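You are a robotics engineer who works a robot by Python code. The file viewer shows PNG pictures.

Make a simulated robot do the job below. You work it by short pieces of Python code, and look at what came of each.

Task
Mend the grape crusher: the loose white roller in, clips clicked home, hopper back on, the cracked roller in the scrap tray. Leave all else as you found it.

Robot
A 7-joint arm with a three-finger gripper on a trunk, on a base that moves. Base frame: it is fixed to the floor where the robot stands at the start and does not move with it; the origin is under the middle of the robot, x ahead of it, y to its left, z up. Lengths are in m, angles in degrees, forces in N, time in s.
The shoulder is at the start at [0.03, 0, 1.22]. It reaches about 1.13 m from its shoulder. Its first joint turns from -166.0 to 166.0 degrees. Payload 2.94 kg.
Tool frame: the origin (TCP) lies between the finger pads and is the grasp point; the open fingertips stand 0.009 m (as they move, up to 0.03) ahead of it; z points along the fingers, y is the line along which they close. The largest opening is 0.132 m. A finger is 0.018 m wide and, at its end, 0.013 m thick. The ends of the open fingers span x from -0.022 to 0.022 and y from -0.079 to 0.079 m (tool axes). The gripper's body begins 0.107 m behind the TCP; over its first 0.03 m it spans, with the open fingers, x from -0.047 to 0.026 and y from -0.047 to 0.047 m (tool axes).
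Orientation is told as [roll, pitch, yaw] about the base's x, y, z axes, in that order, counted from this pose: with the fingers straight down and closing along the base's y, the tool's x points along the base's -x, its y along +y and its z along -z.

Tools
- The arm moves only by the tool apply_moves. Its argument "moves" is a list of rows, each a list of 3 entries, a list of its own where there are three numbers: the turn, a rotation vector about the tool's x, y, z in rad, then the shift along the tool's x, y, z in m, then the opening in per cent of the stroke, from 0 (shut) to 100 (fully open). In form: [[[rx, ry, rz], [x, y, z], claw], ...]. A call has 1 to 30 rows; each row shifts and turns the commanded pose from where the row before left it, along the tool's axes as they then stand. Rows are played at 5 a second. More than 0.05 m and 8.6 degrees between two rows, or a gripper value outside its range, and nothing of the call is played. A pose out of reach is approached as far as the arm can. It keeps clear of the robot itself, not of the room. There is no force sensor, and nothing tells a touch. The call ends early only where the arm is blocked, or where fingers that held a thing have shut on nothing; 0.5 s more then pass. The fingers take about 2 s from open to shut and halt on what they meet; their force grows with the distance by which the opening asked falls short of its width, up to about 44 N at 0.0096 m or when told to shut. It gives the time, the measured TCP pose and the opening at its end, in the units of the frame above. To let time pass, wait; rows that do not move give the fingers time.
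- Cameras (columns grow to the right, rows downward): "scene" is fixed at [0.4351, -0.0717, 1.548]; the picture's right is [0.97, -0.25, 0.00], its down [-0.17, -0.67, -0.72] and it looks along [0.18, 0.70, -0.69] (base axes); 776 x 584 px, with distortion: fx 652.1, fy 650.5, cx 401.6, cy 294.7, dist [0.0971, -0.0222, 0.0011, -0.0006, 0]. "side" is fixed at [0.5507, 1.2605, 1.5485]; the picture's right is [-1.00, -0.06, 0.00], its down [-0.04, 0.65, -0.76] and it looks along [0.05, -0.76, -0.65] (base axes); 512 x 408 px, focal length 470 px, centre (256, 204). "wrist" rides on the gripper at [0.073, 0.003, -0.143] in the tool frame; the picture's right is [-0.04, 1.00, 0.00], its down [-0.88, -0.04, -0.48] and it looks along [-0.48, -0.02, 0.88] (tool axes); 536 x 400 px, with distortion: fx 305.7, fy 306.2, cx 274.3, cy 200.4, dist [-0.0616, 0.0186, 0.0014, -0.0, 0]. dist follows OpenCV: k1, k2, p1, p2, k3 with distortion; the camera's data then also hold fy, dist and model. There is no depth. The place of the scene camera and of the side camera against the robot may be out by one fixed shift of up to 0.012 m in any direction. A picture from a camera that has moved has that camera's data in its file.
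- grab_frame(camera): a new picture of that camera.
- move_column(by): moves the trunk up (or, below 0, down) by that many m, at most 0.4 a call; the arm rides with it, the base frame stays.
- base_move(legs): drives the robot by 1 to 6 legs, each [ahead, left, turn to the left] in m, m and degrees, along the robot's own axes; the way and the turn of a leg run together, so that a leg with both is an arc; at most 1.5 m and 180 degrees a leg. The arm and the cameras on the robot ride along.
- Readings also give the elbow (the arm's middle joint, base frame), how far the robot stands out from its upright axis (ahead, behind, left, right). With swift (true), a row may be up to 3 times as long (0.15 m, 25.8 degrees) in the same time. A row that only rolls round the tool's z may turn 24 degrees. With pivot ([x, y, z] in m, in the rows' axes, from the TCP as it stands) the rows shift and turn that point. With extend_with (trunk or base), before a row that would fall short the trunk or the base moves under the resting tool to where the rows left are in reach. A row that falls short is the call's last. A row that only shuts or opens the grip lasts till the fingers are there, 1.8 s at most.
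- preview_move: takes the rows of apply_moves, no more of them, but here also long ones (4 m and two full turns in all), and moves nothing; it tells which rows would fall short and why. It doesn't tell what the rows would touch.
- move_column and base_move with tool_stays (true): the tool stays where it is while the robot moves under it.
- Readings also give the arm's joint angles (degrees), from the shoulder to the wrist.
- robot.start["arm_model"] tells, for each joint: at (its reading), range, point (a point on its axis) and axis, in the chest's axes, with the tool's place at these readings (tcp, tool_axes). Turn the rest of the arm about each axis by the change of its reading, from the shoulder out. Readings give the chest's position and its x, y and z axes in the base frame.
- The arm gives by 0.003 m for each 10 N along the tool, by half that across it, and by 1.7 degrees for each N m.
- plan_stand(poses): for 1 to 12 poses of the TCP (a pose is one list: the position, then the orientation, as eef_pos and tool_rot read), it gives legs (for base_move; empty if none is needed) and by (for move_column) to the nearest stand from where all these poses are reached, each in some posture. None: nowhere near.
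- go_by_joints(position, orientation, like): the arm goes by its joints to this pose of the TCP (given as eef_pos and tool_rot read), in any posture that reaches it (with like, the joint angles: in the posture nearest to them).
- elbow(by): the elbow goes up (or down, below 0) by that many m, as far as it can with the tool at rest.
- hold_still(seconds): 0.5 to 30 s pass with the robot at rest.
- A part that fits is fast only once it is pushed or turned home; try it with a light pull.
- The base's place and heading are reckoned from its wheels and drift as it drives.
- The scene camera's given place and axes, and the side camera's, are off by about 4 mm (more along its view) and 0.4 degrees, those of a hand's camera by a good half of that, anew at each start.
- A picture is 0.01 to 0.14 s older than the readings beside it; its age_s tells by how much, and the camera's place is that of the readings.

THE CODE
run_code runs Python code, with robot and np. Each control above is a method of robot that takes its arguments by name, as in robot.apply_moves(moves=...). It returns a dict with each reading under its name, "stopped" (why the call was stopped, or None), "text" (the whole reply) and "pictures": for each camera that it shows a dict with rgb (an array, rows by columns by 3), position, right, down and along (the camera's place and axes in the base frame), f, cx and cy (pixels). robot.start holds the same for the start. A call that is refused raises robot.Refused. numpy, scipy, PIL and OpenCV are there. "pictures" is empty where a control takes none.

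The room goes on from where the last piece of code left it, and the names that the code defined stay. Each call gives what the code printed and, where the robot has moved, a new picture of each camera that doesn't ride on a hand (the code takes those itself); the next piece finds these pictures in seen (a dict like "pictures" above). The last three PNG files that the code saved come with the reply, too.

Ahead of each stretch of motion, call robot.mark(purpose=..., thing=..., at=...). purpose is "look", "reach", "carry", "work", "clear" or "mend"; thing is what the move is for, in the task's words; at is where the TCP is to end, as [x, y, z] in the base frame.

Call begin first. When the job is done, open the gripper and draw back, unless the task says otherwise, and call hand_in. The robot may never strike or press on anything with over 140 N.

Request:
begin()

```text
The code runs in /workdir/runs/start0.
time: 0.0
eef_pos: [0.2663, 0.4322, 1.1257]
tool_rot: [-0.1, 0.1, 0.1]
opening: 0.132
joint angles: [-61.3, 2.1, 23.3, 104.3, 0.0, 50.2, 61.3]
elbow: [0.0974, 0.1252, 1.6267]
trunk travel left (down, up): [-0.284, 0.256]
robot x, y, heading: [-0.0013, 0.0029, 0.1]
stands out: [0.327, 0.27, 0.52, 0.27]
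chest position: [0.0042, 0.0052, 1.22]
chest axes: [[1.0, 0.0, -0.0021], [0.0, 1.0, -0.0038], [0.0021, 0.0038, 1.0]]
at 0 s; pictures: scene, side
```

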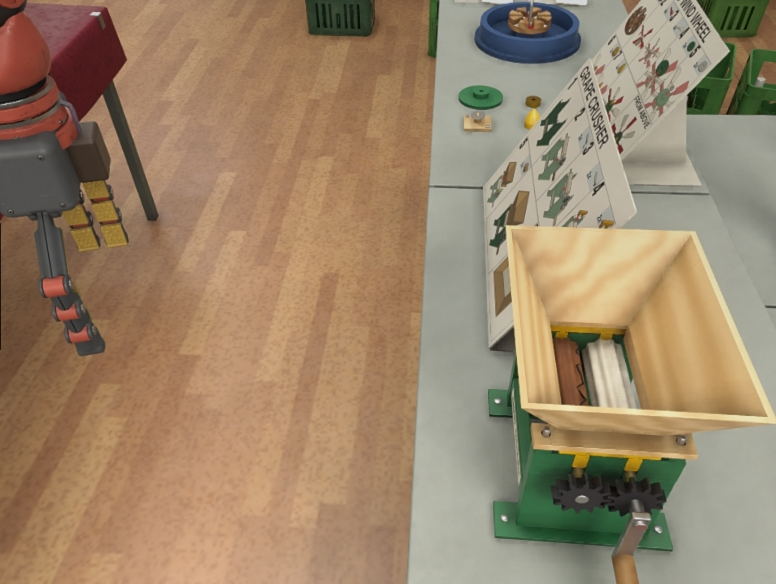

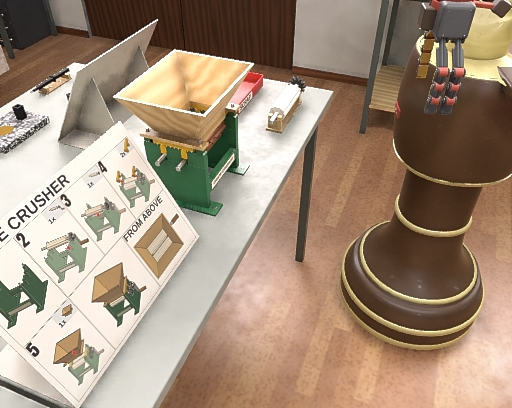

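```python
from PIL import Image
import cv2, os
print(robot.start.keys())
print({k:v for k,v in robot.start.items() if k not in ('pictures','text')})
P=robot.start['pictures']
for k,p in P.items():
    print(k,{a:b for a,b in p.items() if a!='rgb'})
def crop(p,box,s,name):
    im=Image.fromarray(p['rgb']).crop(box)
    im=im.resize((int(im.width*s),int(im.height*s)),Image.LANCZOS); im.save(name)
crop(P['side'],(0,110,220,408),4,'a.png')
crop(P['side'],(100,30,340,230),5,'b.png')
w=robot.grab_frame(camera='wrist')
print(w['text'])
Image.fromarray(w['pictures']['wrist']['rgb']).save('c.png')
```

```text
dict_keys(['stopped', 'text', 'time', 'eef_pos', 'tool_rot', 'opening', 'joint angles', 'elbow', 'trunk travel left (down, up)', 'robot x, y, heading', 'stands out', 'chest position', 'chest axes', 'pictures', 'arm_model'])
{'stopped': None, 'time': 0.0, 'eef_pos': [0.2663, 0.4322, 1.1257], 'tool_rot': [-0.1, 0.1, 0.1], 'opening': 0.132, 'joint angles': [-61.3, 2.1, 23.3, 104.3, 0.0, 50.2, 61.3], 'elbow': [0.0974, 0.1252, 1.6267], 'trunk travel left (down, up)': [-0.284, 0.256], 'robot x, y, heading': [-0.0013, 0.0029, 0.1], 'stands out': [0.327, 0.27, 0.52, 0.27], 'chest position': [0.0042, 0.0052, 1.22], 'chest axes': [[1.0, 0.0, -0.0021], [0.0, 1.0, -0.0038], [0.0021, 0.0038, 1.0]], 'arm_model': {'at': [-61.3, 2.05, 23.3, 104.27, 0.02, 50.21, 61.29], 'range': [[-164.0, 164.0], [-84.0, 118.0], [-26.0, 95.0], [2.0, 147.0], [-164.0, 164.0], [-115.0, 115.0], [-172.0, 172.0]], 'point': [[0.0278, -0.004, -0.1769], [0.0274, -0.0047, 0.0011], [0.0308, 0.0015, 0.2246], [0.0944, 0.1177, 0.4095], [0.1561, 0.2305, 0.3578], [0.2603, 0.4208, 0.1797], [0.2606, 0.4213, 0.1097]], 'axis': [[0.0021, 0.0038, -1.0], [-0.8772, 0.4802, 0.0], [-0.8772, 0.4802, 0.0], [-0.8772, 0.4802, 0.0], [0.3712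, 0.6781, -0.6343], [-0.877, 0.4804, 0.0003], [0.0033, 0.0066, -1.0]], 'slides': [False, False, False, False, False, False, False], 'tcp': [0.2612, 0.4226, -0.0883], 'tool_axes': [[-1.0, 0.0001, -0.0033], [0.0, 1.0, 0.0066], [0.0033, 0.0066, -1.0]]}}
scene {'position': array([ 0.4351, -0.0717,  1.548 ]), 'right': array([ 0.9693, -0.2459,  0.    ]), 'down': array([-0.1701, -0.6706, -0.722 ]), 'along': array([ 0.1776,  0.6999, -0.6918]), 'f': 652.1, 'cx': 401.6, 'cy': 294.7, 'fy': 650.5, 'dist': array([ 0.0971, -0.0222,  0.0011, -0.0006,  0.    ]), 'model': 'radial', 'age_s': 0.105}
wrist {'position': array([0.1934, 0.4355, 1.2694]), 'right': array([ 4.300e-02,  9.991e-01, -2.000e-04]), 'down': array([ 0.8792, -0.0377,  0.4749]), 'along': array([ 0.4745, -0.0206, -0.88  ]), 'f': 305.7, 'cx': 274.3, 'cy': 200.4, 'fy': 306.2, 'dist': array([-0.0616,  0.0186,  0.0014, -0.    ,  0.    ]), 'model': 'radial', 'age_s': 0.091}
side {'position': array([0.5507, 1.2605, 1.5485]), 'right': array([-0.9981, -0.0613,  0.    ]), 'down': array([-0.0399,  0.6508, -0.7582]), 'along': array([ 0.0464, -0.7568, -0.652 ]), 'f': 470.4, 'cx': 256.0, 'cy': 204.0, 'age_s': 0.092}
taken
at 0 s; pictures: a.png, b.png, c.png
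```

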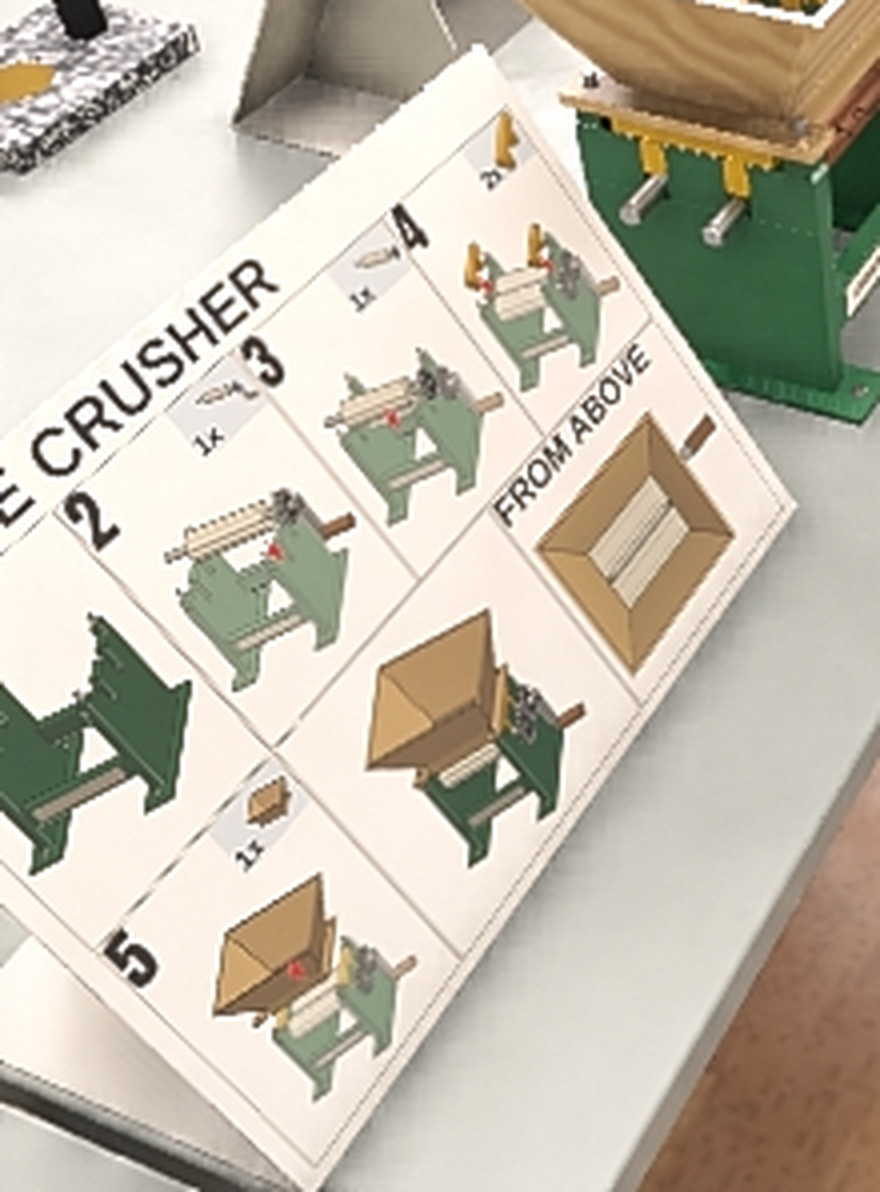

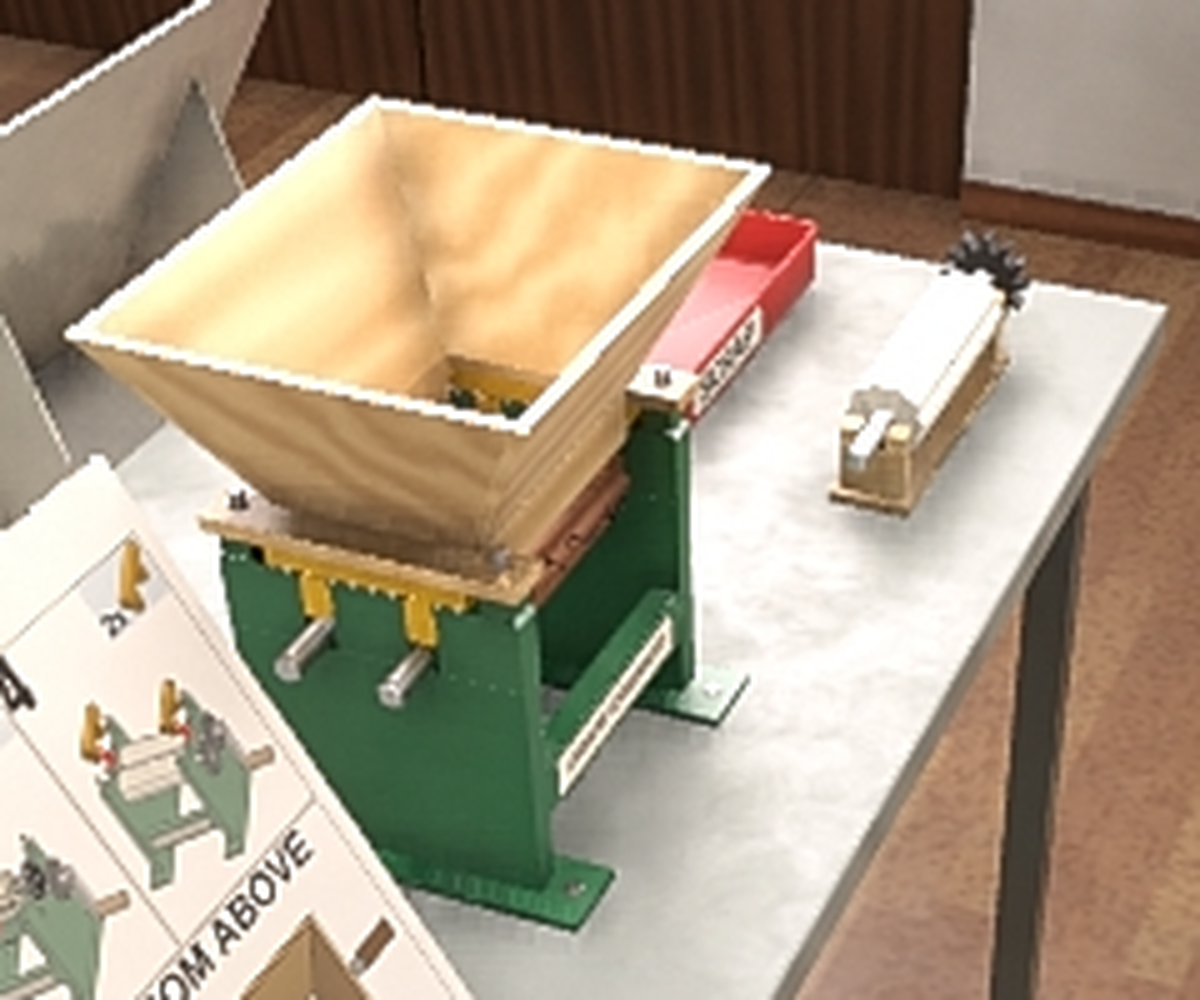

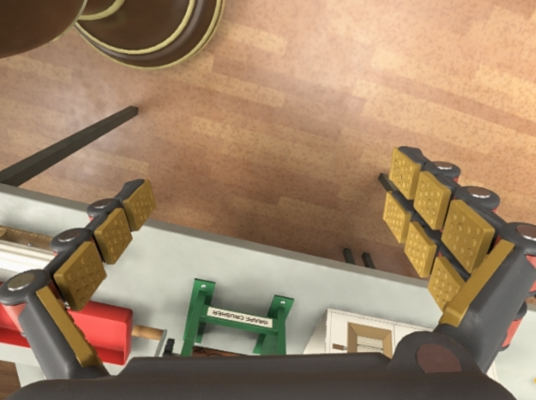

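```python
crop(P['scene'],(470,200,776,584),3.2,'a.png')
crop(P['scene'],(470,40,650,350),4,'b.png')
crop(P['scene'],(510,400,710,584),6,'c.png')
```

```text
at 0 s; pictures: a.png, b.png, c.png
```

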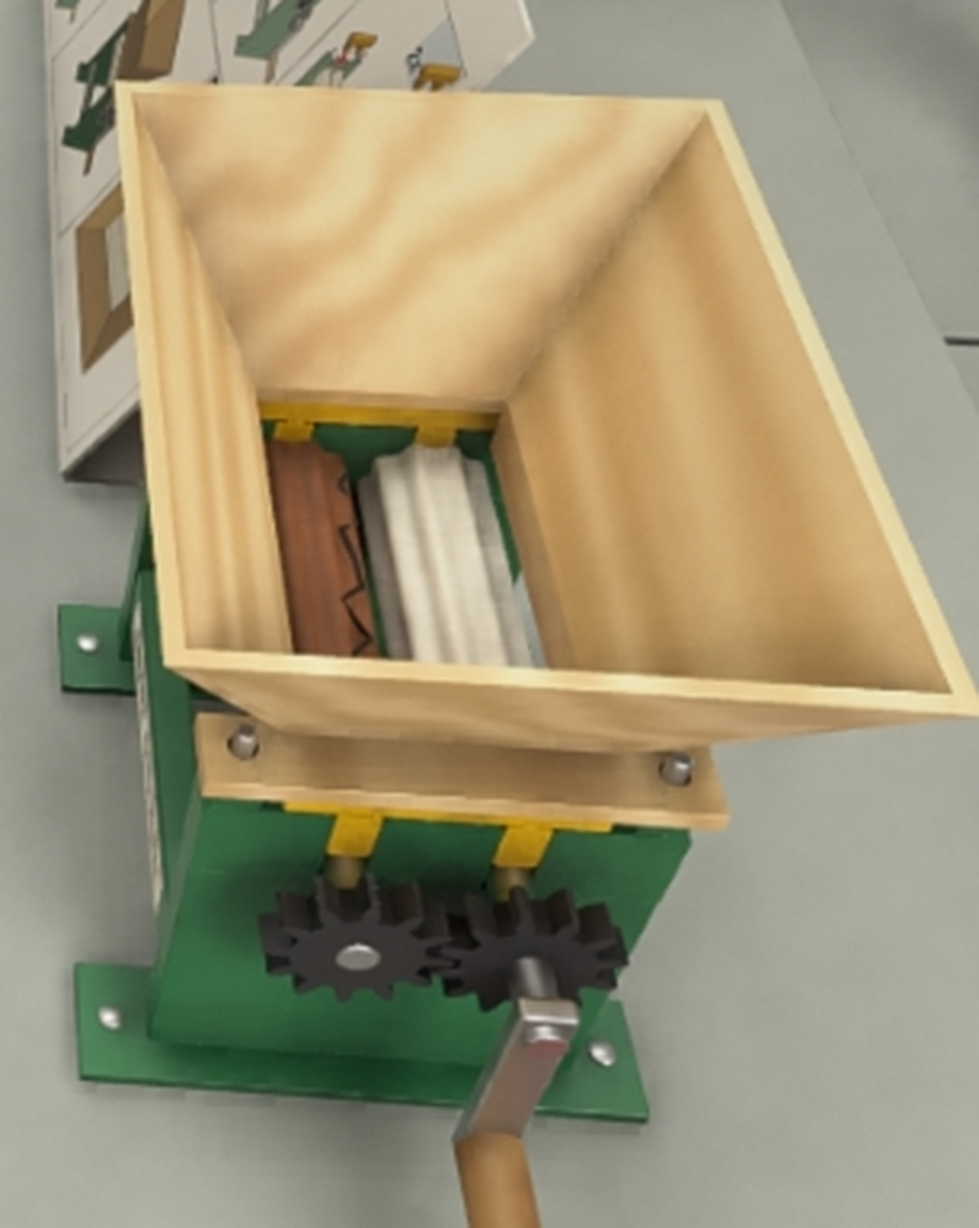

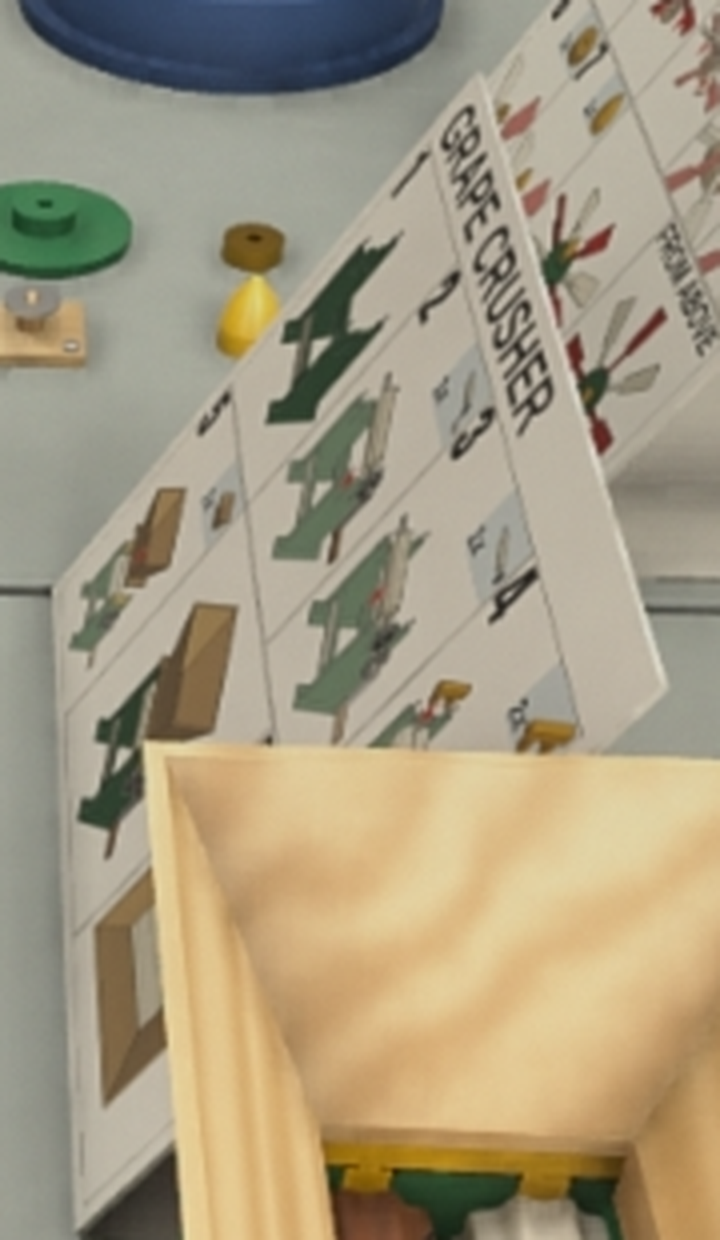

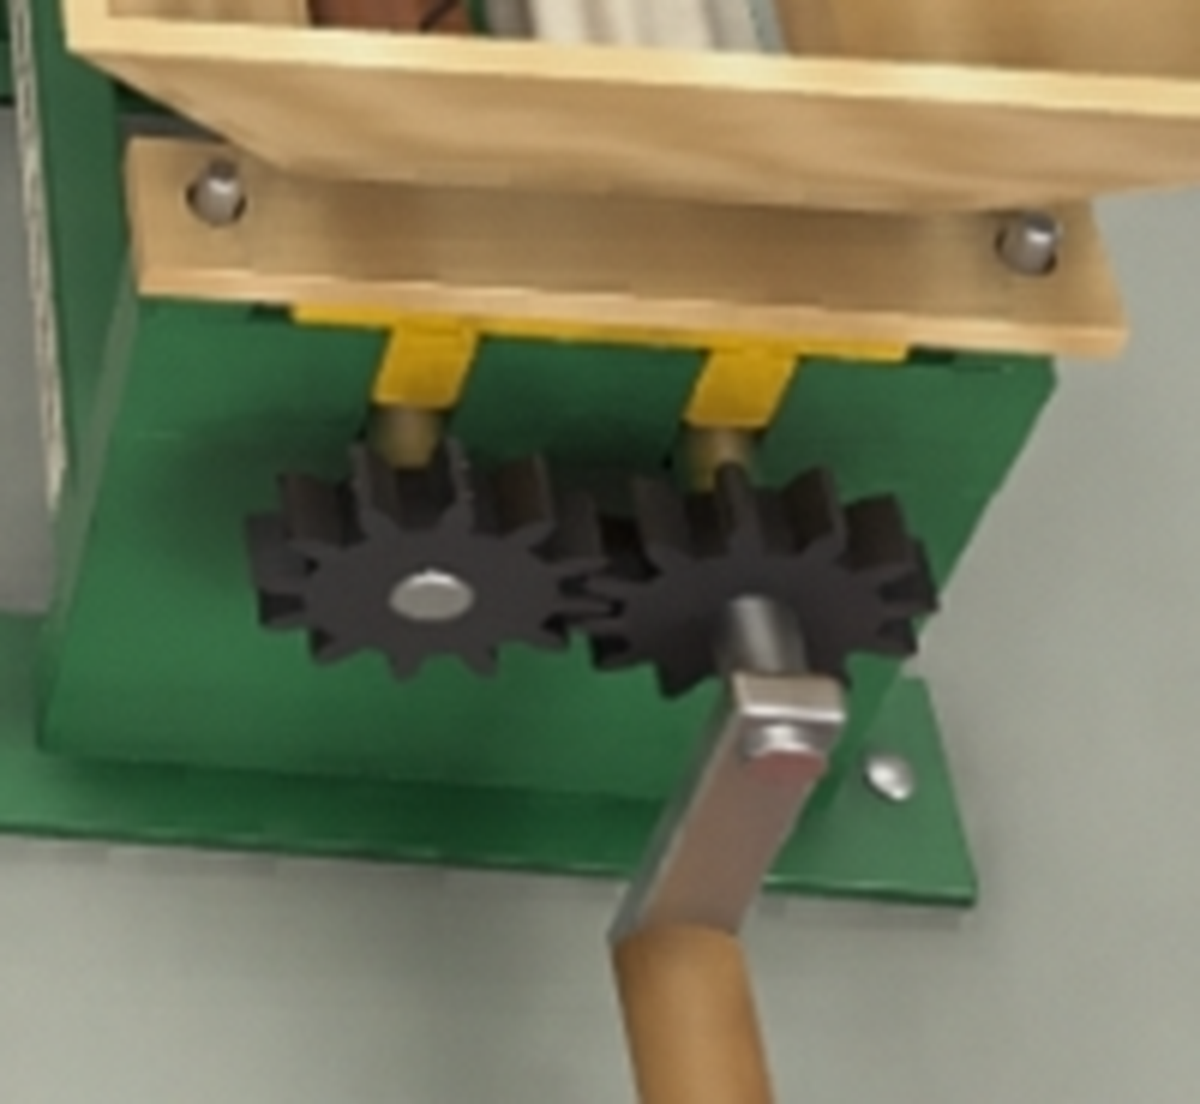

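```python
from scipy.spatial.transform import Rotation as Rot
from scipy.optimize import least_squares
np.set_printoptions(precision=4,suppress=True,linewidth=160)
def Kd(p):
    K=np.array([[p['f'],0,p['cx']],[0,p.get('fy',p['f']),p['cy']],[0,0,1.]])
    return K,np.array(p.get('dist',np.zeros(5)),float)
def Rc(p): return np.array([p['right'],p['down'],p['along']],float).T
def ray(p,uv):
    K,d=Kd(p)
    x=cv2.undistortPointsIter(np.array([[uv]],float),K,d,None,None,(3,50,1e-9))[0,0] if hasattr(cv2,'undistortPointsIter') else cv2.undistortPoints(np.array([[uv]],float),K,d)[0,0]
    v=Rc(p)@np.array([x[0],x[1],1.]); return np.array(p['position'],float),v/np.linalg.norm(v)
def proj(p,X):
    K,d=Kd(p); X=np.atleast_2d(np.array(X,float))
    c=(X-p['position'])@Rc(p)
    return cv2.projectPoints(c,np.zeros(3),np.zeros(3),K,d)[0][:,0]
def tri(*obs):
    A=np.zeros((3,3));b=np.zeros(3);rs=[]
    for p,uv in obs:
        o,v=ray(p,uv);M=np.eye(3)-np.outer(v,v);A+=M;b+=M@o;rs.append((o,M))
    X=np.linalg.solve(A,b)
    return X,[round(float(np.linalg.norm(M@(X-o))),4) for o,M in rs]
def onz(p,uv,z):
    o,v=ray(p,uv);return o+v*(z-o[2])/v[2]
def onplane(p,uv,p0,n):
    o,v=ray(p,uv);return o+v*np.dot(np.array(p0)-o,n)/np.dot(v,n)
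S0,D0,W0=P['scene'],P['side'],P['wrist']
sa=lambda x,y:(470+x/3.2-.5,200+y/3.2-.5)
sc=lambda x,y:(510+x/6-.5,400+y/6-.5)
db=lambda x,y:(100+x/5-.5,30+y/5-.5)
pts={'rim+y-x':(sa(117,82),db(527,434)),'rim+y+x':(sa(720,99),db(65,333)),'rim-y-x':(sa(165,665),db(770,167)),'rim-y+x':(sa(985,712),db(375,97)),
'pin-y-x':(sc(222,178),db(662,373)),'screw-y-x':(sa(110,1017),db(712,692)),'screw+y-x':(sa(87,643),db(574,887)),
'foot+y-x corner':(sa(57,604),db(580,922)),'foot-y-x corner':(sa(79,1076),db(750,678)),'card corner':((470+78/4,40+1232/4),(798/4,110+508/4)),'cardtop':((470+667/4,40+687/4),(480/4,110+45/4))}
T={}
for k,(a,b) in pts.items():
    T[k],e=tri((S0,a),(D0,b));print(k,T[k],e, proj(W0,T[k]))
crop(W0,(0,200,536,400),2.5,'a.png')
```

```text
rim+y-x [0.697  0.4754 1.0885] [0.0001, 0.0001] [[320.0009 464.8706]]
rim+y+x [0.8942 0.4121 1.0907] [0.0011, 0.0011] [[278.3467 518.6963]]
rim-y-x [0.6187 0.2319 1.0893] [0.0009, 0.0009] [[125.0297 439.8961]]
rim-y+x [0.8146 0.1684 1.0912] [0.0005, 0.0005] [[121.138  502.3204]]
pin-y-x [0.669  0.2612 0.9982] [0.0005, 0.0005] [[176.4313 389.4743]]
screw-y-x [0.6475 0.2688 0.8166] [0.001, 0.001] [[202.1457 294.1778]]
screw+y-x [0.699  0.43   0.8183] [0.0014, 0.0014] [[282.0926 310.5032]]
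foot+y-x corner [0.6935 0.4535 0.8176] [0.001, 0.001] [[293.2437 308.0514]]
foot-y-x corner [0.629  0.2516 0.814 ] [0.0009, 0.0009] [[192.4854 286.7455]]
card corner [0.7219 0.5268 0.8136] [0.0008, 0.0008] [[327.4524 314.7394]]
cardtop [0.8644 0.4784 1.0736] [0.0004, 0.0004] [[317.2119 497.7004]]
at 0 s; pictures: a.png
```

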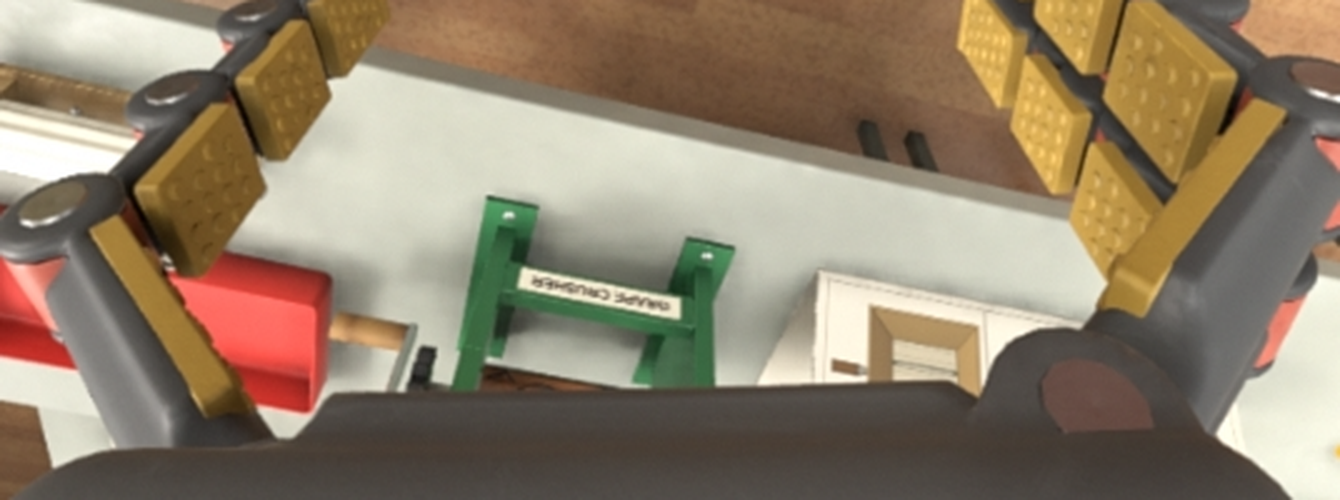

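```python
def ortho(p,z,xr,yr,res=0.001,O=np.zeros(2),U=np.array([1.,0]),A=np.array([0,1.]),grid=0.1):
    xs=np.arange(xr[0],xr[1],res); ys=np.arange(yr[1],yr[0],-res)
    X,Y=np.meshgrid(xs,ys)
    Wd=O+X.reshape(-1,1)*U+Y.reshape(-1,1)*A
    Q=np.c_[Wd,np.full(len(Wd),z)]
    c=(Q-p['position'])@Rc(p); K,d=Kd(p)
    x=c[:,0]/c[:,2];y=c[:,1]/c[:,2];r2=x*x+y*y;k=1+d[0]*r2+d[1]*r2*r2
    u=K[0,0]*(x*k+2*d[2]*x*y+d[3]*(r2+2*x*x))+K[0,2];v=K[1,1]*(y*k+d[2]*(r2+2*y*y)+2*d[3]*x*y)+K[1,2]
    u[(c[:,2]<0.01)|(r2>2)]=-10
    im=cv2.remap(p['rgb'],u.reshape(X.shape).astype('f4'),v.reshape(X.shape).astype('f4'),cv2.INTER_CUBIC)
    if grid:
        ov=im.copy()
        for g in np.arange(np.ceil(xr[0]/grid)*grid,xr[1],grid):
            i=int(round((g-xr[0])/res));cv2.line(ov,(i,0),(i,im.shape[0]),(0,0,255),1);
        for g in np.arange(np.ceil(yr[0]/grid)*grid,yr[1],grid):
            i=int(round((yr[1]-g)/res));cv2.line(ov,(0,i),(im.shape[1],i),(0,0,255),1)
        im=cv2.addWeighted(im,.6,ov,.4,0)
        for g in np.arange(np.ceil(xr[0]/grid)*grid,xr[1],grid):
            i=int(round((g-xr[0])/res));cv2.putText(im,'%.2f'%g,(i+2,12),0,.4,(255,255,0),1)
        for g in np.arange(np.ceil(yr[0]/grid)*grid,yr[1],grid):
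            i=int(round((yr[1]-g)/res));cv2.putText(im,'%.2f'%g,(2,i-2),0,.4,(255,255,0),1)
    return im
O=np.mean([T[k] for k in T if k.startswith('rim')],0)[:2]
A=(T['rim+y-x']+T['rim+y+x']-T['rim-y-x']-T['rim-y+x'])[:2];A/=np.linalg.norm(A);U=np.array([A[1],-A[0]])
print(O,A,np.degrees(np.arctan2(U[1],U[0])))
Image.fromarray(ortho(D0,.812,(-.4,.7),(-.8,.6),0.00125,O,U,A)).save('a.png')
Image.fromarray(ortho(S0,.812,(-.4,.7),(-.8,.6),0.00125,O,U,A)).save('b.png')
crop(D0,(0,0,340,240),4,'c.png')
```

```text
[0.7561 0.322 ] [0.3082 0.9513] -17.950036593906454
at 0 s; pictures: a.png, b.png, c.png
```

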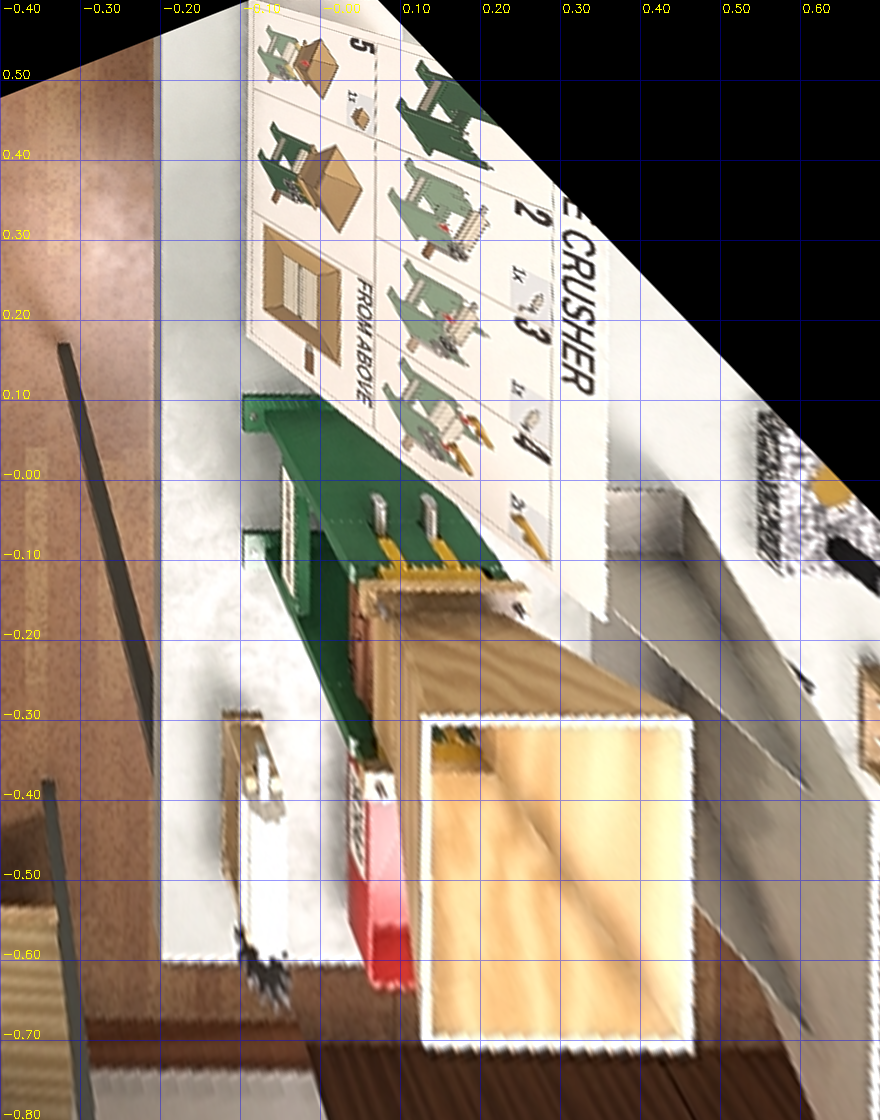

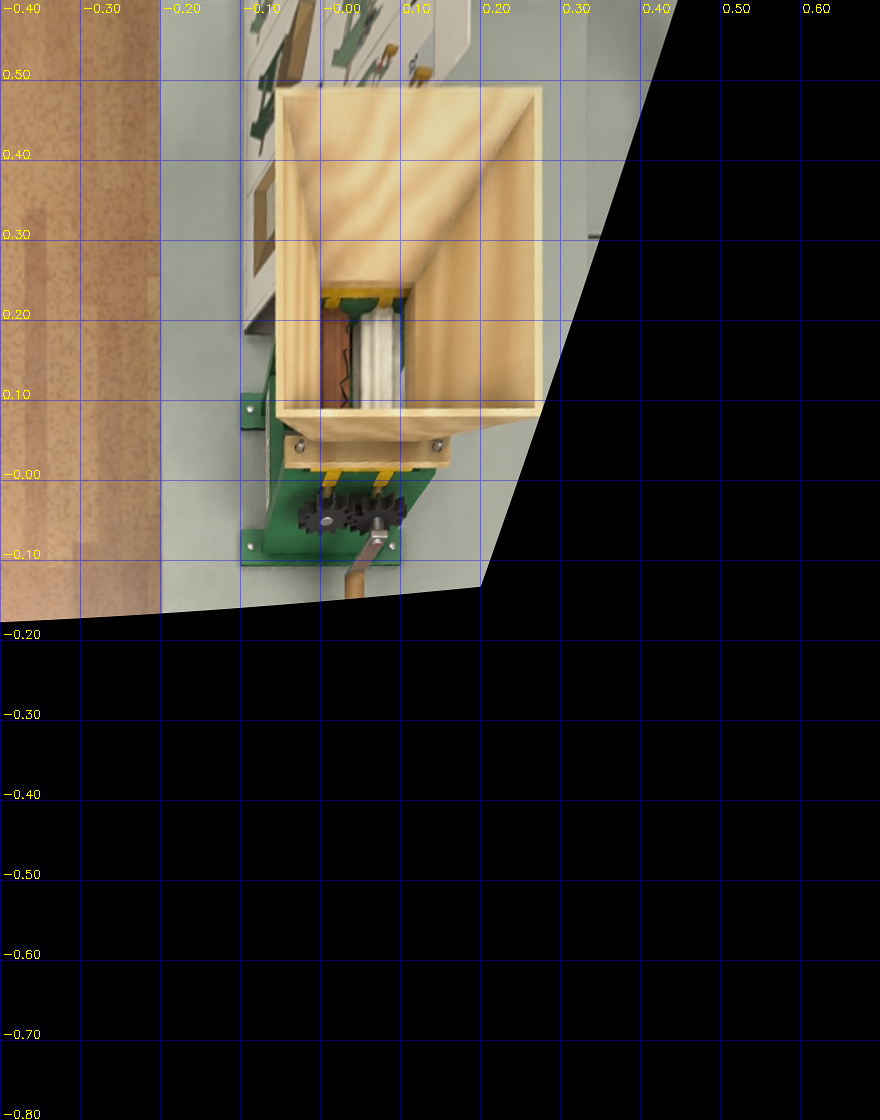

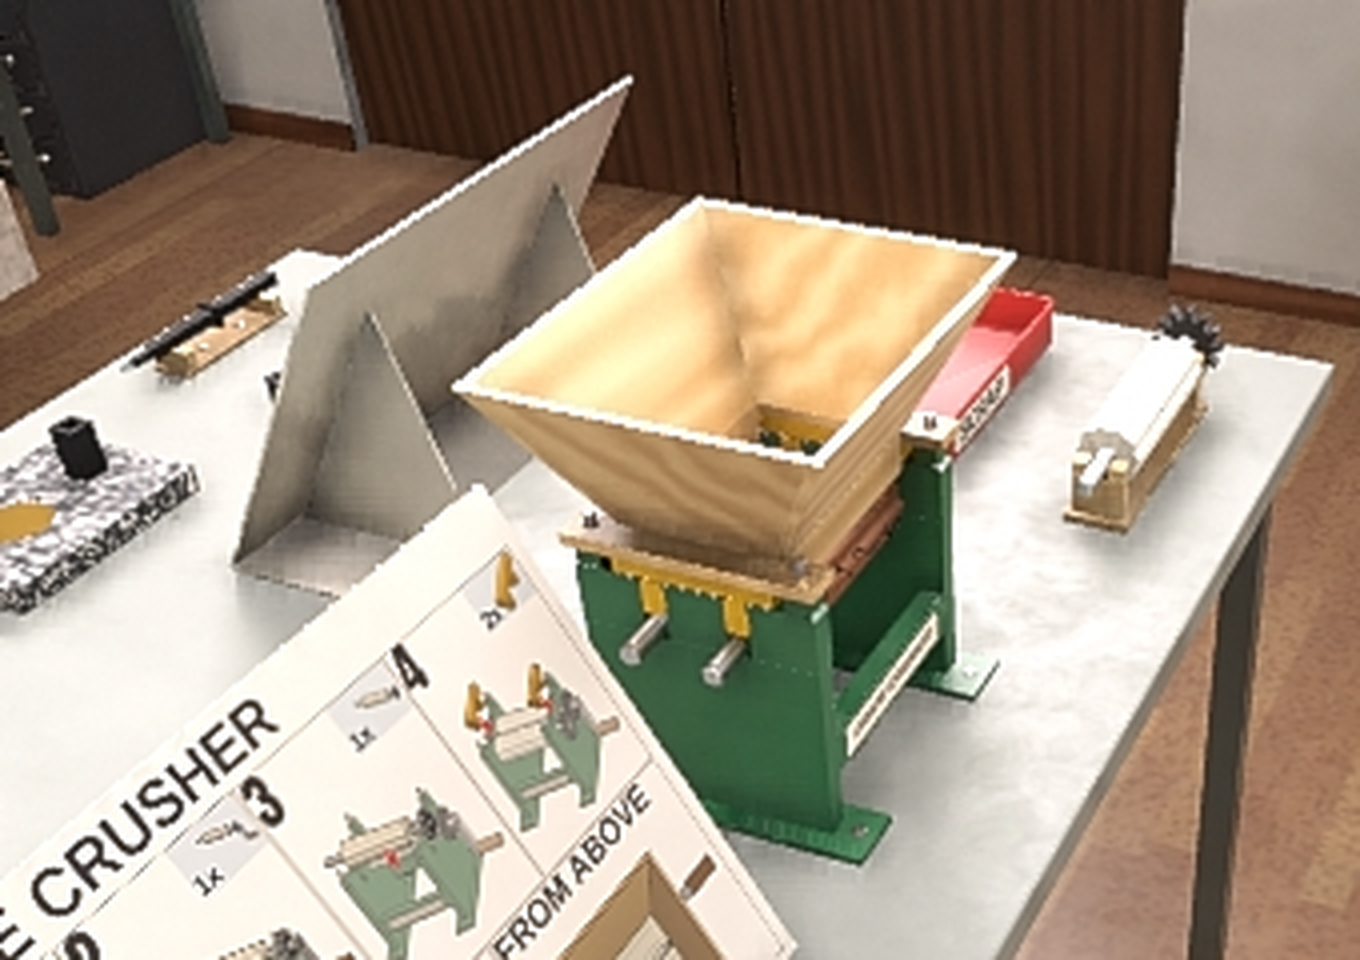

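```python
crop(S0,(0,100,160,370),4.5,'a.png')
crop(D0,(400,0,500,130),9,'b.png')
crop(W0,(0,100,536,400),2.5,'c.png')
def L(X): X=np.array(X);return np.r_[(X[:2]-O)@U,(X[:2]-O)@A,X[2]]
def G(l): return np.r_[O+l[0]*U+l[1]*A,l[2]]
U3=np.r_[U,0];A3=np.r_[A,0];Z3=np.array([0,0,1.])
for k in T: print(k,L(T[k]))
ona=lambda p,uv,a:L(onplane(p,uv,G([0,a,0]),A3))
print('flange corner',L(tri((S0,sc(140,270)),(D0,db(700,375)))[0]), L(tri((S0,sc(127,140)),(D0,db(683,400)))[0]))
for n,uv in dict(plate_bl=sc(42,748),plate_br=sc(830,808)).items(): print(n,L(onz(S0,uv,.816)))
for n,uv in dict(plate_tl=sc(138,300),plate_tr=sc(1052,358),clip_l=sc(292,320),clip_r=sc(905,362),leg1l=sc(373,402),leg1r=sc(455,407),leg2l=sc(685,424),leg2r=sc(766,428)).items(): print(n,ona(S0,uv,-.091))
```

```text
rim+y-x [-0.1036  0.1278  1.0885]
rim+y+x [0.1036 0.1283 1.0907]
rim-y-x [-0.103  -0.128   1.0893]
rim-y+x [ 0.103  -0.128   1.0912]
pin-y-x [-0.0642 -0.0846  0.9982]
screw-y-x [-0.0869 -0.084   0.8166]
screw+y-x [-0.0876  0.0852  0.8183]
foot+y-x corner [-0.1     0.1059  0.8176]
foot-y-x corner [-0.0992 -0.1061  0.814 ]
card corner [-0.0957  0.1843  0.8136]
cardtop [0.0548 0.1822 1.0736]
flange corner [-0.0777 -0.0993  0.9922] [-0.0787 -0.0743  0.9924]
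plate_bl [-0.0736 -0.0914  0.816 ]
plate_br [ 0.0756 -0.0912  0.816 ]
plate_tl [-0.0753 -0.091   0.9705]
plate_tr [ 0.0732 -0.091   0.9718]
clip_l [-0.0492 -0.091   0.9675]
clip_r [ 0.051  -0.091   0.9676]
leg1l [-0.0318 -0.091   0.9442]
leg1r [-0.0179 -0.091   0.9444]
leg2l [ 0.0206 -0.091   0.9442]
leg2r [ 0.0339 -0.091   0.9447]
at 0 s; pictures: a.png, b.png, c.png
```

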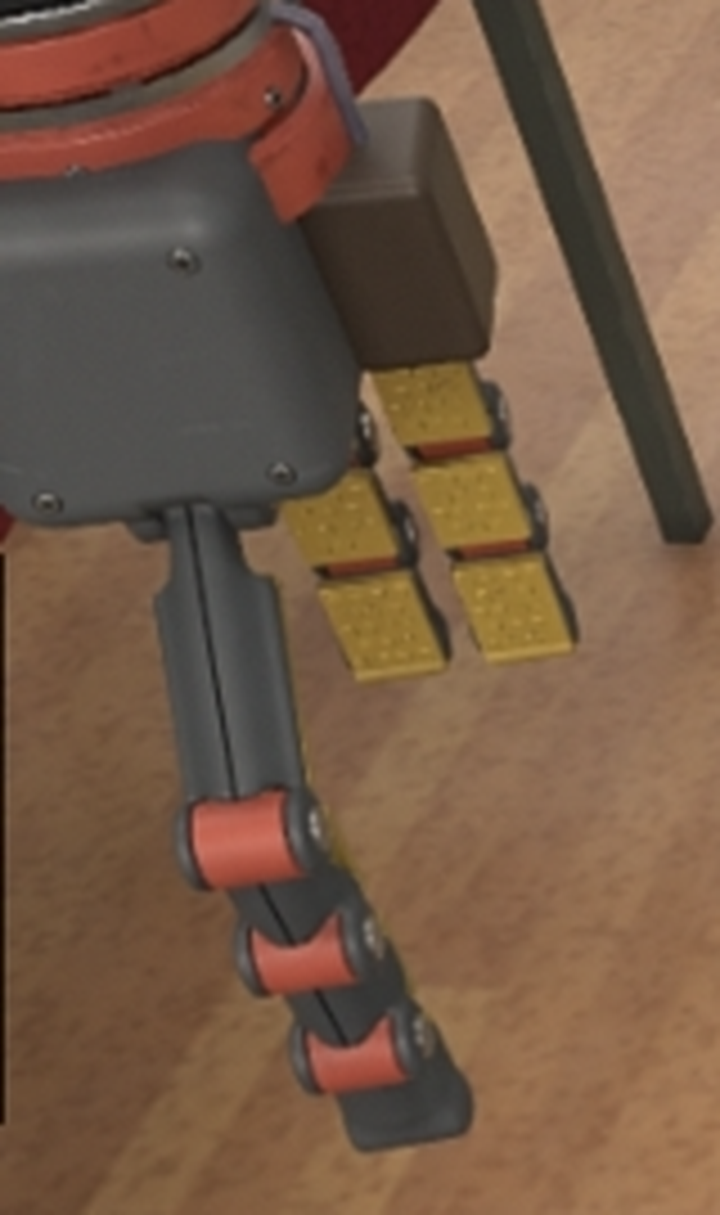

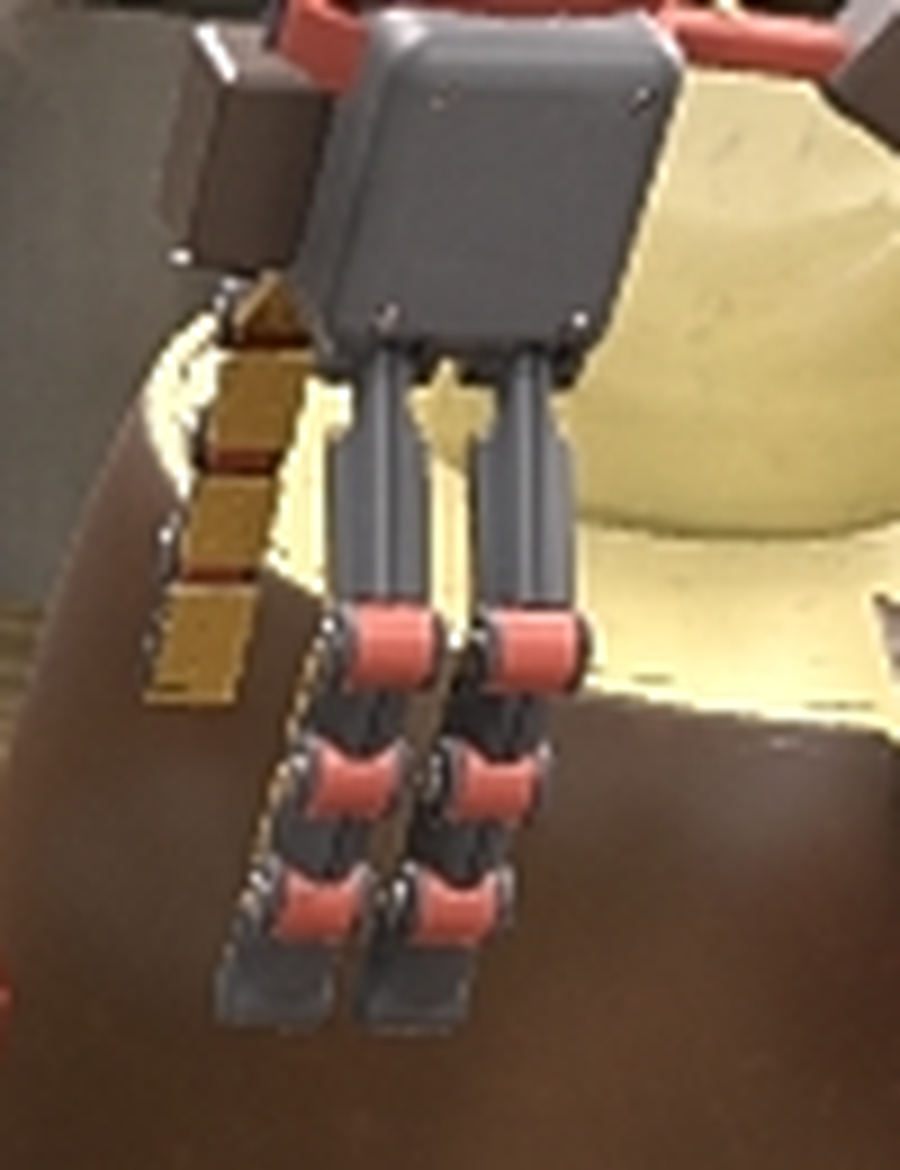

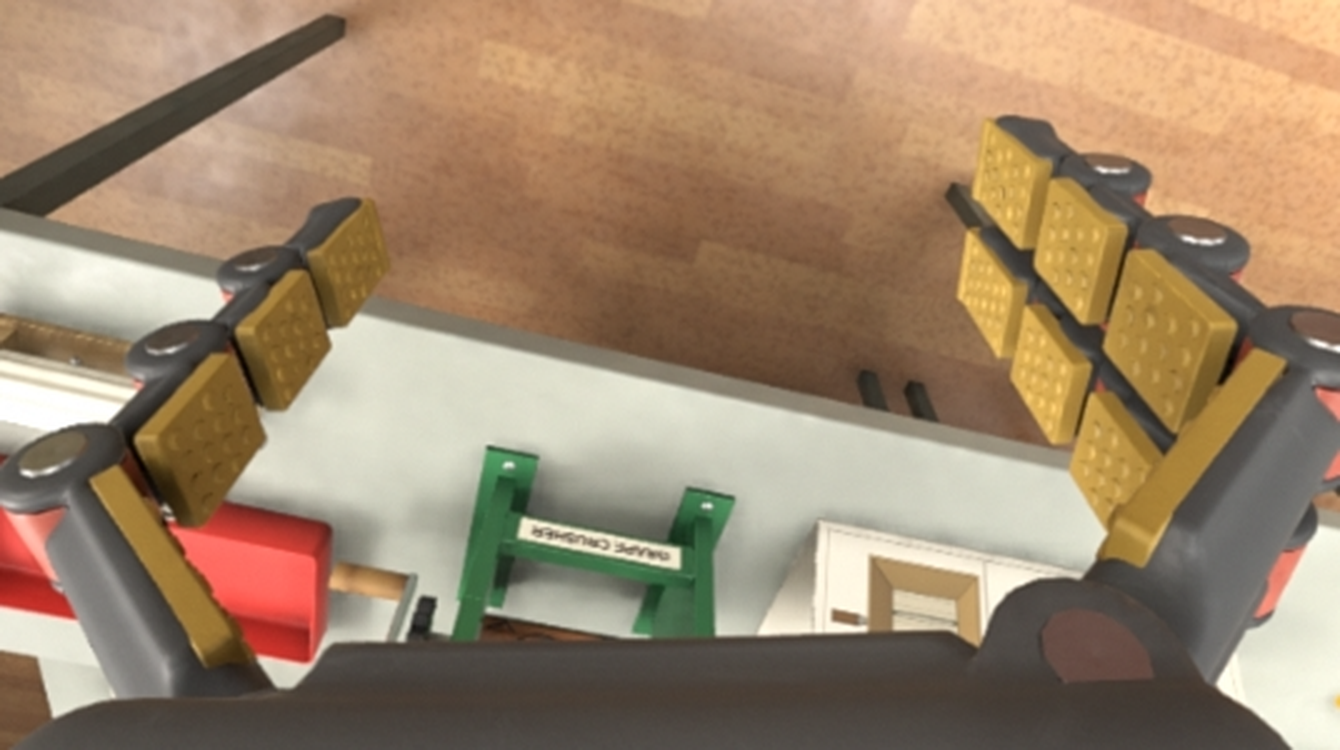

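```python
R0=np.diag([-1.,1,-1])
def Rt(rpy): return Rot.from_euler('xyz',rpy,degrees=True).as_matrix()@R0
def rpy_of(R): return Rot.from_matrix(R@R0.T).as_euler('xyz',degrees=True)
st=robot.start
p0=np.array(st['eef_pos']);Rs=Rt(st['tool_rot'])
tp=lambda v:p0+Rs@np.array(v)
print('cam in tool',Rs.T@(W0['position']-p0)); print(Rs.T@Rc(W0))
for x in(.022,.004,-.004,-.022):
    X=tp([x,.066,.009]);print(x,(proj(S0,X)+.5-[0,100])*4.5,(proj(W0,X)+.5-[0,100])*2.5,(proj(D0,tp([x,.079,.009]))+.5-[400,0])*9)
for x in(.009,-.009):
    X=tp([x,-.066,.009]);print(x,(proj(D0,X)+.5-[400,0])*9,(proj(W0,X)+.5-[0,100])*2.5,(proj(S0,tp([x,-.079,.009]))+.5-[0,100])*4.5)
```

```text
cam in tool [ 0.0731  0.0032 -0.1436]
[[-0.0447 -0.8783 -0.476 ]
 [ 0.999  -0.0401 -0.0199]
 [-0.0016 -0.4764  0.8792]]
0.022 [[337.6674 706.7393]] [[998.0288 106.905 ]] [[ 493.8298 1089.7415]]
0.004 [[426.5863 694.1746]] [[986.4189 186.2812]] [[ 400.987  1087.0735]]
-0.004 [[465.6541 688.6432]] [[981.5121 219.1278]] [[ 359.783  1085.8894]]
-0.022 [[552.5691 676.3119]] [[971.0159 288.0461]] [[ 267.2069 1083.2291]]
0.009 [[266.139  751.3145]] [[384.0662 190.4861]] [[ 335.3708 1179.8738]]
-0.009 [[184.316  749.2552]] [[401.9361 262.1255]] [[ 440.0975 1161.0816]]
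at 0 s; pictures: none, as the robot has not moved
```

```python
for a_ in (0.06,0.065,0.07,0.075):
    print(a_,ona(S0,sa(509,398),a_),ona(S0,sa(257,385),a_))
print('inner rim',L(onz(S0,sa(135,94),1.0885)),L(onz(S0,sa(707,110),1.0907)),L(onz(S0,sa(186,650),1.0893)),L(onz(S0,sa(952,692),1.0912)))
print('throat corner side',[ona(D0,db(447,352),a_) for a_ in(-.065,-.07,-.075)])
print('red table leg',onz(S0,(152,218),0))
def Rtool(theta,kind='u'):
    # theta: lean of the fingers toward +u
    t=np.radians(theta); z=np.sin(t)*U3-np.cos(t)*Z3
    if kind=='u': x=-A3; y=np.cross(z,x)
    else: y=A3; x=np.cross(y,z)
    return np.c_[x,y,z]
poses=[([-.095,0,1.065],Rtool(30)),([-.095,0,1.15],Rtool(30)),([.155,.12,1.12],Rtool(30)),([.155,.12,.89],Rtool(30)),([0,.084,.99],Rtool(0,'a')),([-.14,-.15,.86],Rtool(0,'a')),([-.04,0,.94],Rtool(55)),([.08,-.42,.85],Rtool(10)),([-.1,-.42,.88],Rtool(10))]
r=robot.plan_stand(poses=[[*map(float,G(p)),*map(float,rpy_of(R))] for p,R in poses]);print(r['text'])
r=robot.preview_move(moves=[[[0,0,1.0],[-.1,0,0],100]]);print(r)
```

```text
0.06 [0.0397 0.06   1.006 ] [-0.048   0.06    1.0065]
0.065 [0.0418 0.065  1.001 ] [-0.0468  0.065   1.0014]
0.07 [0.0439 0.07   0.9959] [-0.0455  0.07    0.9963]
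0.075 [0.046  0.075  0.9908] [-0.0442  0.075   0.9913]
inner rim [-0.0974  0.1213  1.0885] [0.0965 0.1207 1.0907] [-0.0979 -0.1231  1.0893] [ 0.0964 -0.1226  1.0912]
throat corner side [array([ 0.041 , -0.065 ,  0.9986]), array([ 0.044 , -0.07  ,  0.9956]), array([ 0.0469, -0.075 ,  0.9925])]
red table leg [0.0069 2.1458 0.    ]
legs: [[0.225, 0.075, 0.0]]
by: 0.0
{'stopped': None, 'text': 'every row is in reach', 'every row is in reach': '', 'pictures': {}}
at 0 s; pictures: scene, side
```

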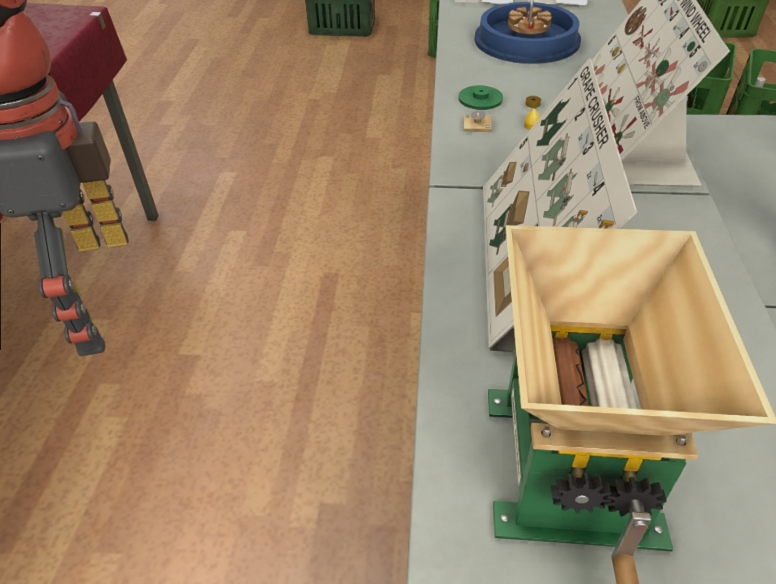

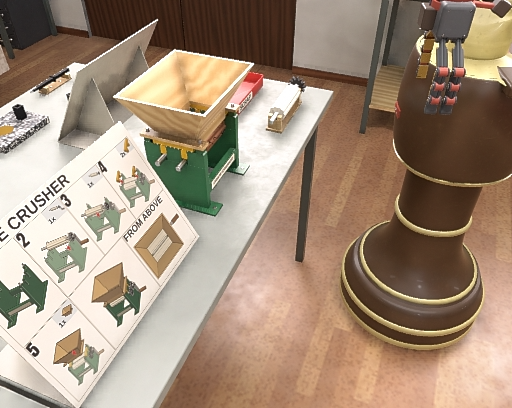

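```python
AM=st['arm_model'];q0=np.array(AM['at']);rng=np.array(AM['range'])
def fk(q):
    R=np.eye(3);t=np.zeros(3);pts=[]
    for i in range(7):
        ax=np.array(AM['axis'][i]);ax/=np.linalg.norm(ax);c=np.array(AM['point'][i]);pts.append(R@c+t)
        Ri=Rot.from_rotvec(ax*np.radians(q[i]-q0[i])).as_matrix()
        t=t+R@(c-Ri@c);R=R@Ri
    return R@np.array(AM['tcp'])+t,R@np.array(AM['tool_axes']).T,pts
def ik(p,R,chest,hd,qi):
    Rb=Rot.from_euler('z',hd,degrees=True).as_matrix()
    pl=Rb.T@(p-chest);Rl=Rb.T@R
    def f(q):
        a,b,_=fk(q);return np.r_[(a-pl)*100,Rot.from_matrix(b@Rl.T).as_rotvec()*30,0.05*((q-rng.mean(1))/(rng[:,1]-rng[:,0])*2)**3]
    s=least_squares(f,qi,bounds=(rng[:,0],rng[:,1]));return s.x,np.linalg.norm(s.fun[:6])
for stand in([-.62,-.12,1.22],[-.64,-.15,1.15]):
    print(stand)
    for p,R in poses:
        q,e=ik(G(p),R,G(stand),-18,np.array([0,10,30,90,0,40,-40.]));print(p,q.round(0),round(e,2))
```

```text
[-0.62, -0.12, 1.22]
[-0.095, 0, 1.065] [-19. -19.  55. 105. -42.  14. -33.] 0.0
[-0.095, 0, 1.15] [-19. -25.  50. 104. -24.  24. -52.] 0.0
[0.155, 0.12, 1.12] [-22.  25.  23.  74. -21.  31. -52.] 0.0
[0.155, 0.12, 0.89] [-22.  36.  42.  61. -41.  17. -31.] 0.0
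[0, 0.084, 0.99] [-19.  30.  21.  85.  -0.  44.  20.] 0.0
[-0.14, -0.15, 0.86] [ 3. 13. 50. 96. -1. 20. -3.] 0.0
[-0.04, 0, 0.94] [-21.   9.  57. 106.  23. -47. -94.] 0.0
[0.08, -0.42, 0.85] [  25.   40.   44.   51.    7.   36. -120.] 0.0
[-0.1, -0.42, 0.88] [  33.   12.   61.   74.   12.   26. -134.] 0.0
[-0.64, -0.15, 1.15]
[-0.095, 0, 1.065] [-22. -19.  49. 101. -28.  24. -45.] 0.0
[-0.095, 0, 1.15] [-22. -21.  41. 100. -20.  33. -53.] 0.0
[0.155, 0.12, 1.12] [-24.  27.  21.  65. -18.  41. -56.] 0.0
[0.155, 0.12, 0.89] [-23.  38.  31.  64. -32.  22. -40.] 0.0
[0, 0.084, 0.99] [-21.  29.  18.  79.  -0.  54.  21.] 0.0
[-0.14, -0.15, 0.86] [-1.  6. 49. 95. -0. 30.  1.] 0.0
[-0.04, 0, 0.94] [ -24.    2.   53.  107.   32.  -38. -102.] 0.0
[0.08, -0.42, 0.85] [  22.   35.   40.   55.    5.   41. -116.] 0.0
[-0.1, -0.42, 0.88] [  30.    6.   57.   78.    9.   31. -127.] 0.0
at 0 s; pictures: none, as the robot has not moved
```

```python
print('back card top',L(onz(D0,(312/4,288/4),1.0736)),L(onz(D0,(630/4,77/4),1.0736)),L(onz(D0,(233/4,566/4),.8136)))
tgt=G([-.61,-.005,0])[:2]+[-.007,.002]
d=tgt-np.array(st['robot x, y, heading'][:2]);psi=-18.05
h=np.radians(psi/2+.1);leg=np.array([[np.cos(h),np.sin(h)],[-np.sin(h),np.cos(h)]])@d/np.sinc(h/np.pi)
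print(tgt,leg)
endtcp=G([-.61+.267,-.005+.429,1.126])
robot.mark(purpose='reach',thing='hopper',at=[float(x) for x in G([-.093,0,1.065])])
r=robot.base_move(legs=[[float(leg[0]),float(leg[1]),psi]]);print(r['text'])
```

```text
back card top [0.2684 0.0322 1.0736] [ 0.2741 -0.3333  1.0736] [ 0.4489 -0.0136  0.8136]
[0.1673 0.5072] [0.0886 0.5265]
time: 3.4
eef_pos: [0.5546, 0.8394, 1.1254]
tool_rot: [-0.2, -0.1, -17.8]
opening: 0.132
joint angles: [-61.2, 1.8, 23.3, 104.5, 0.1, 50.2, 61.2]
elbow: [0.301, 0.5964, 1.6268]
trunk travel left (down, up): [-0.284, 0.256]
robot x, y, heading: [0.1708, 0.5087, -17.7]
stands out: [0.328, 0.27, 0.52, 0.27]
chest position: [0.1743, 0.5159, 1.2177]
chest axes: [[0.9527, -0.304, -0.0026], [0.3039, 0.9527, -0.0061], [0.0043, 0.005, 1.0]]
at 3 s; pictures: scene, side
```

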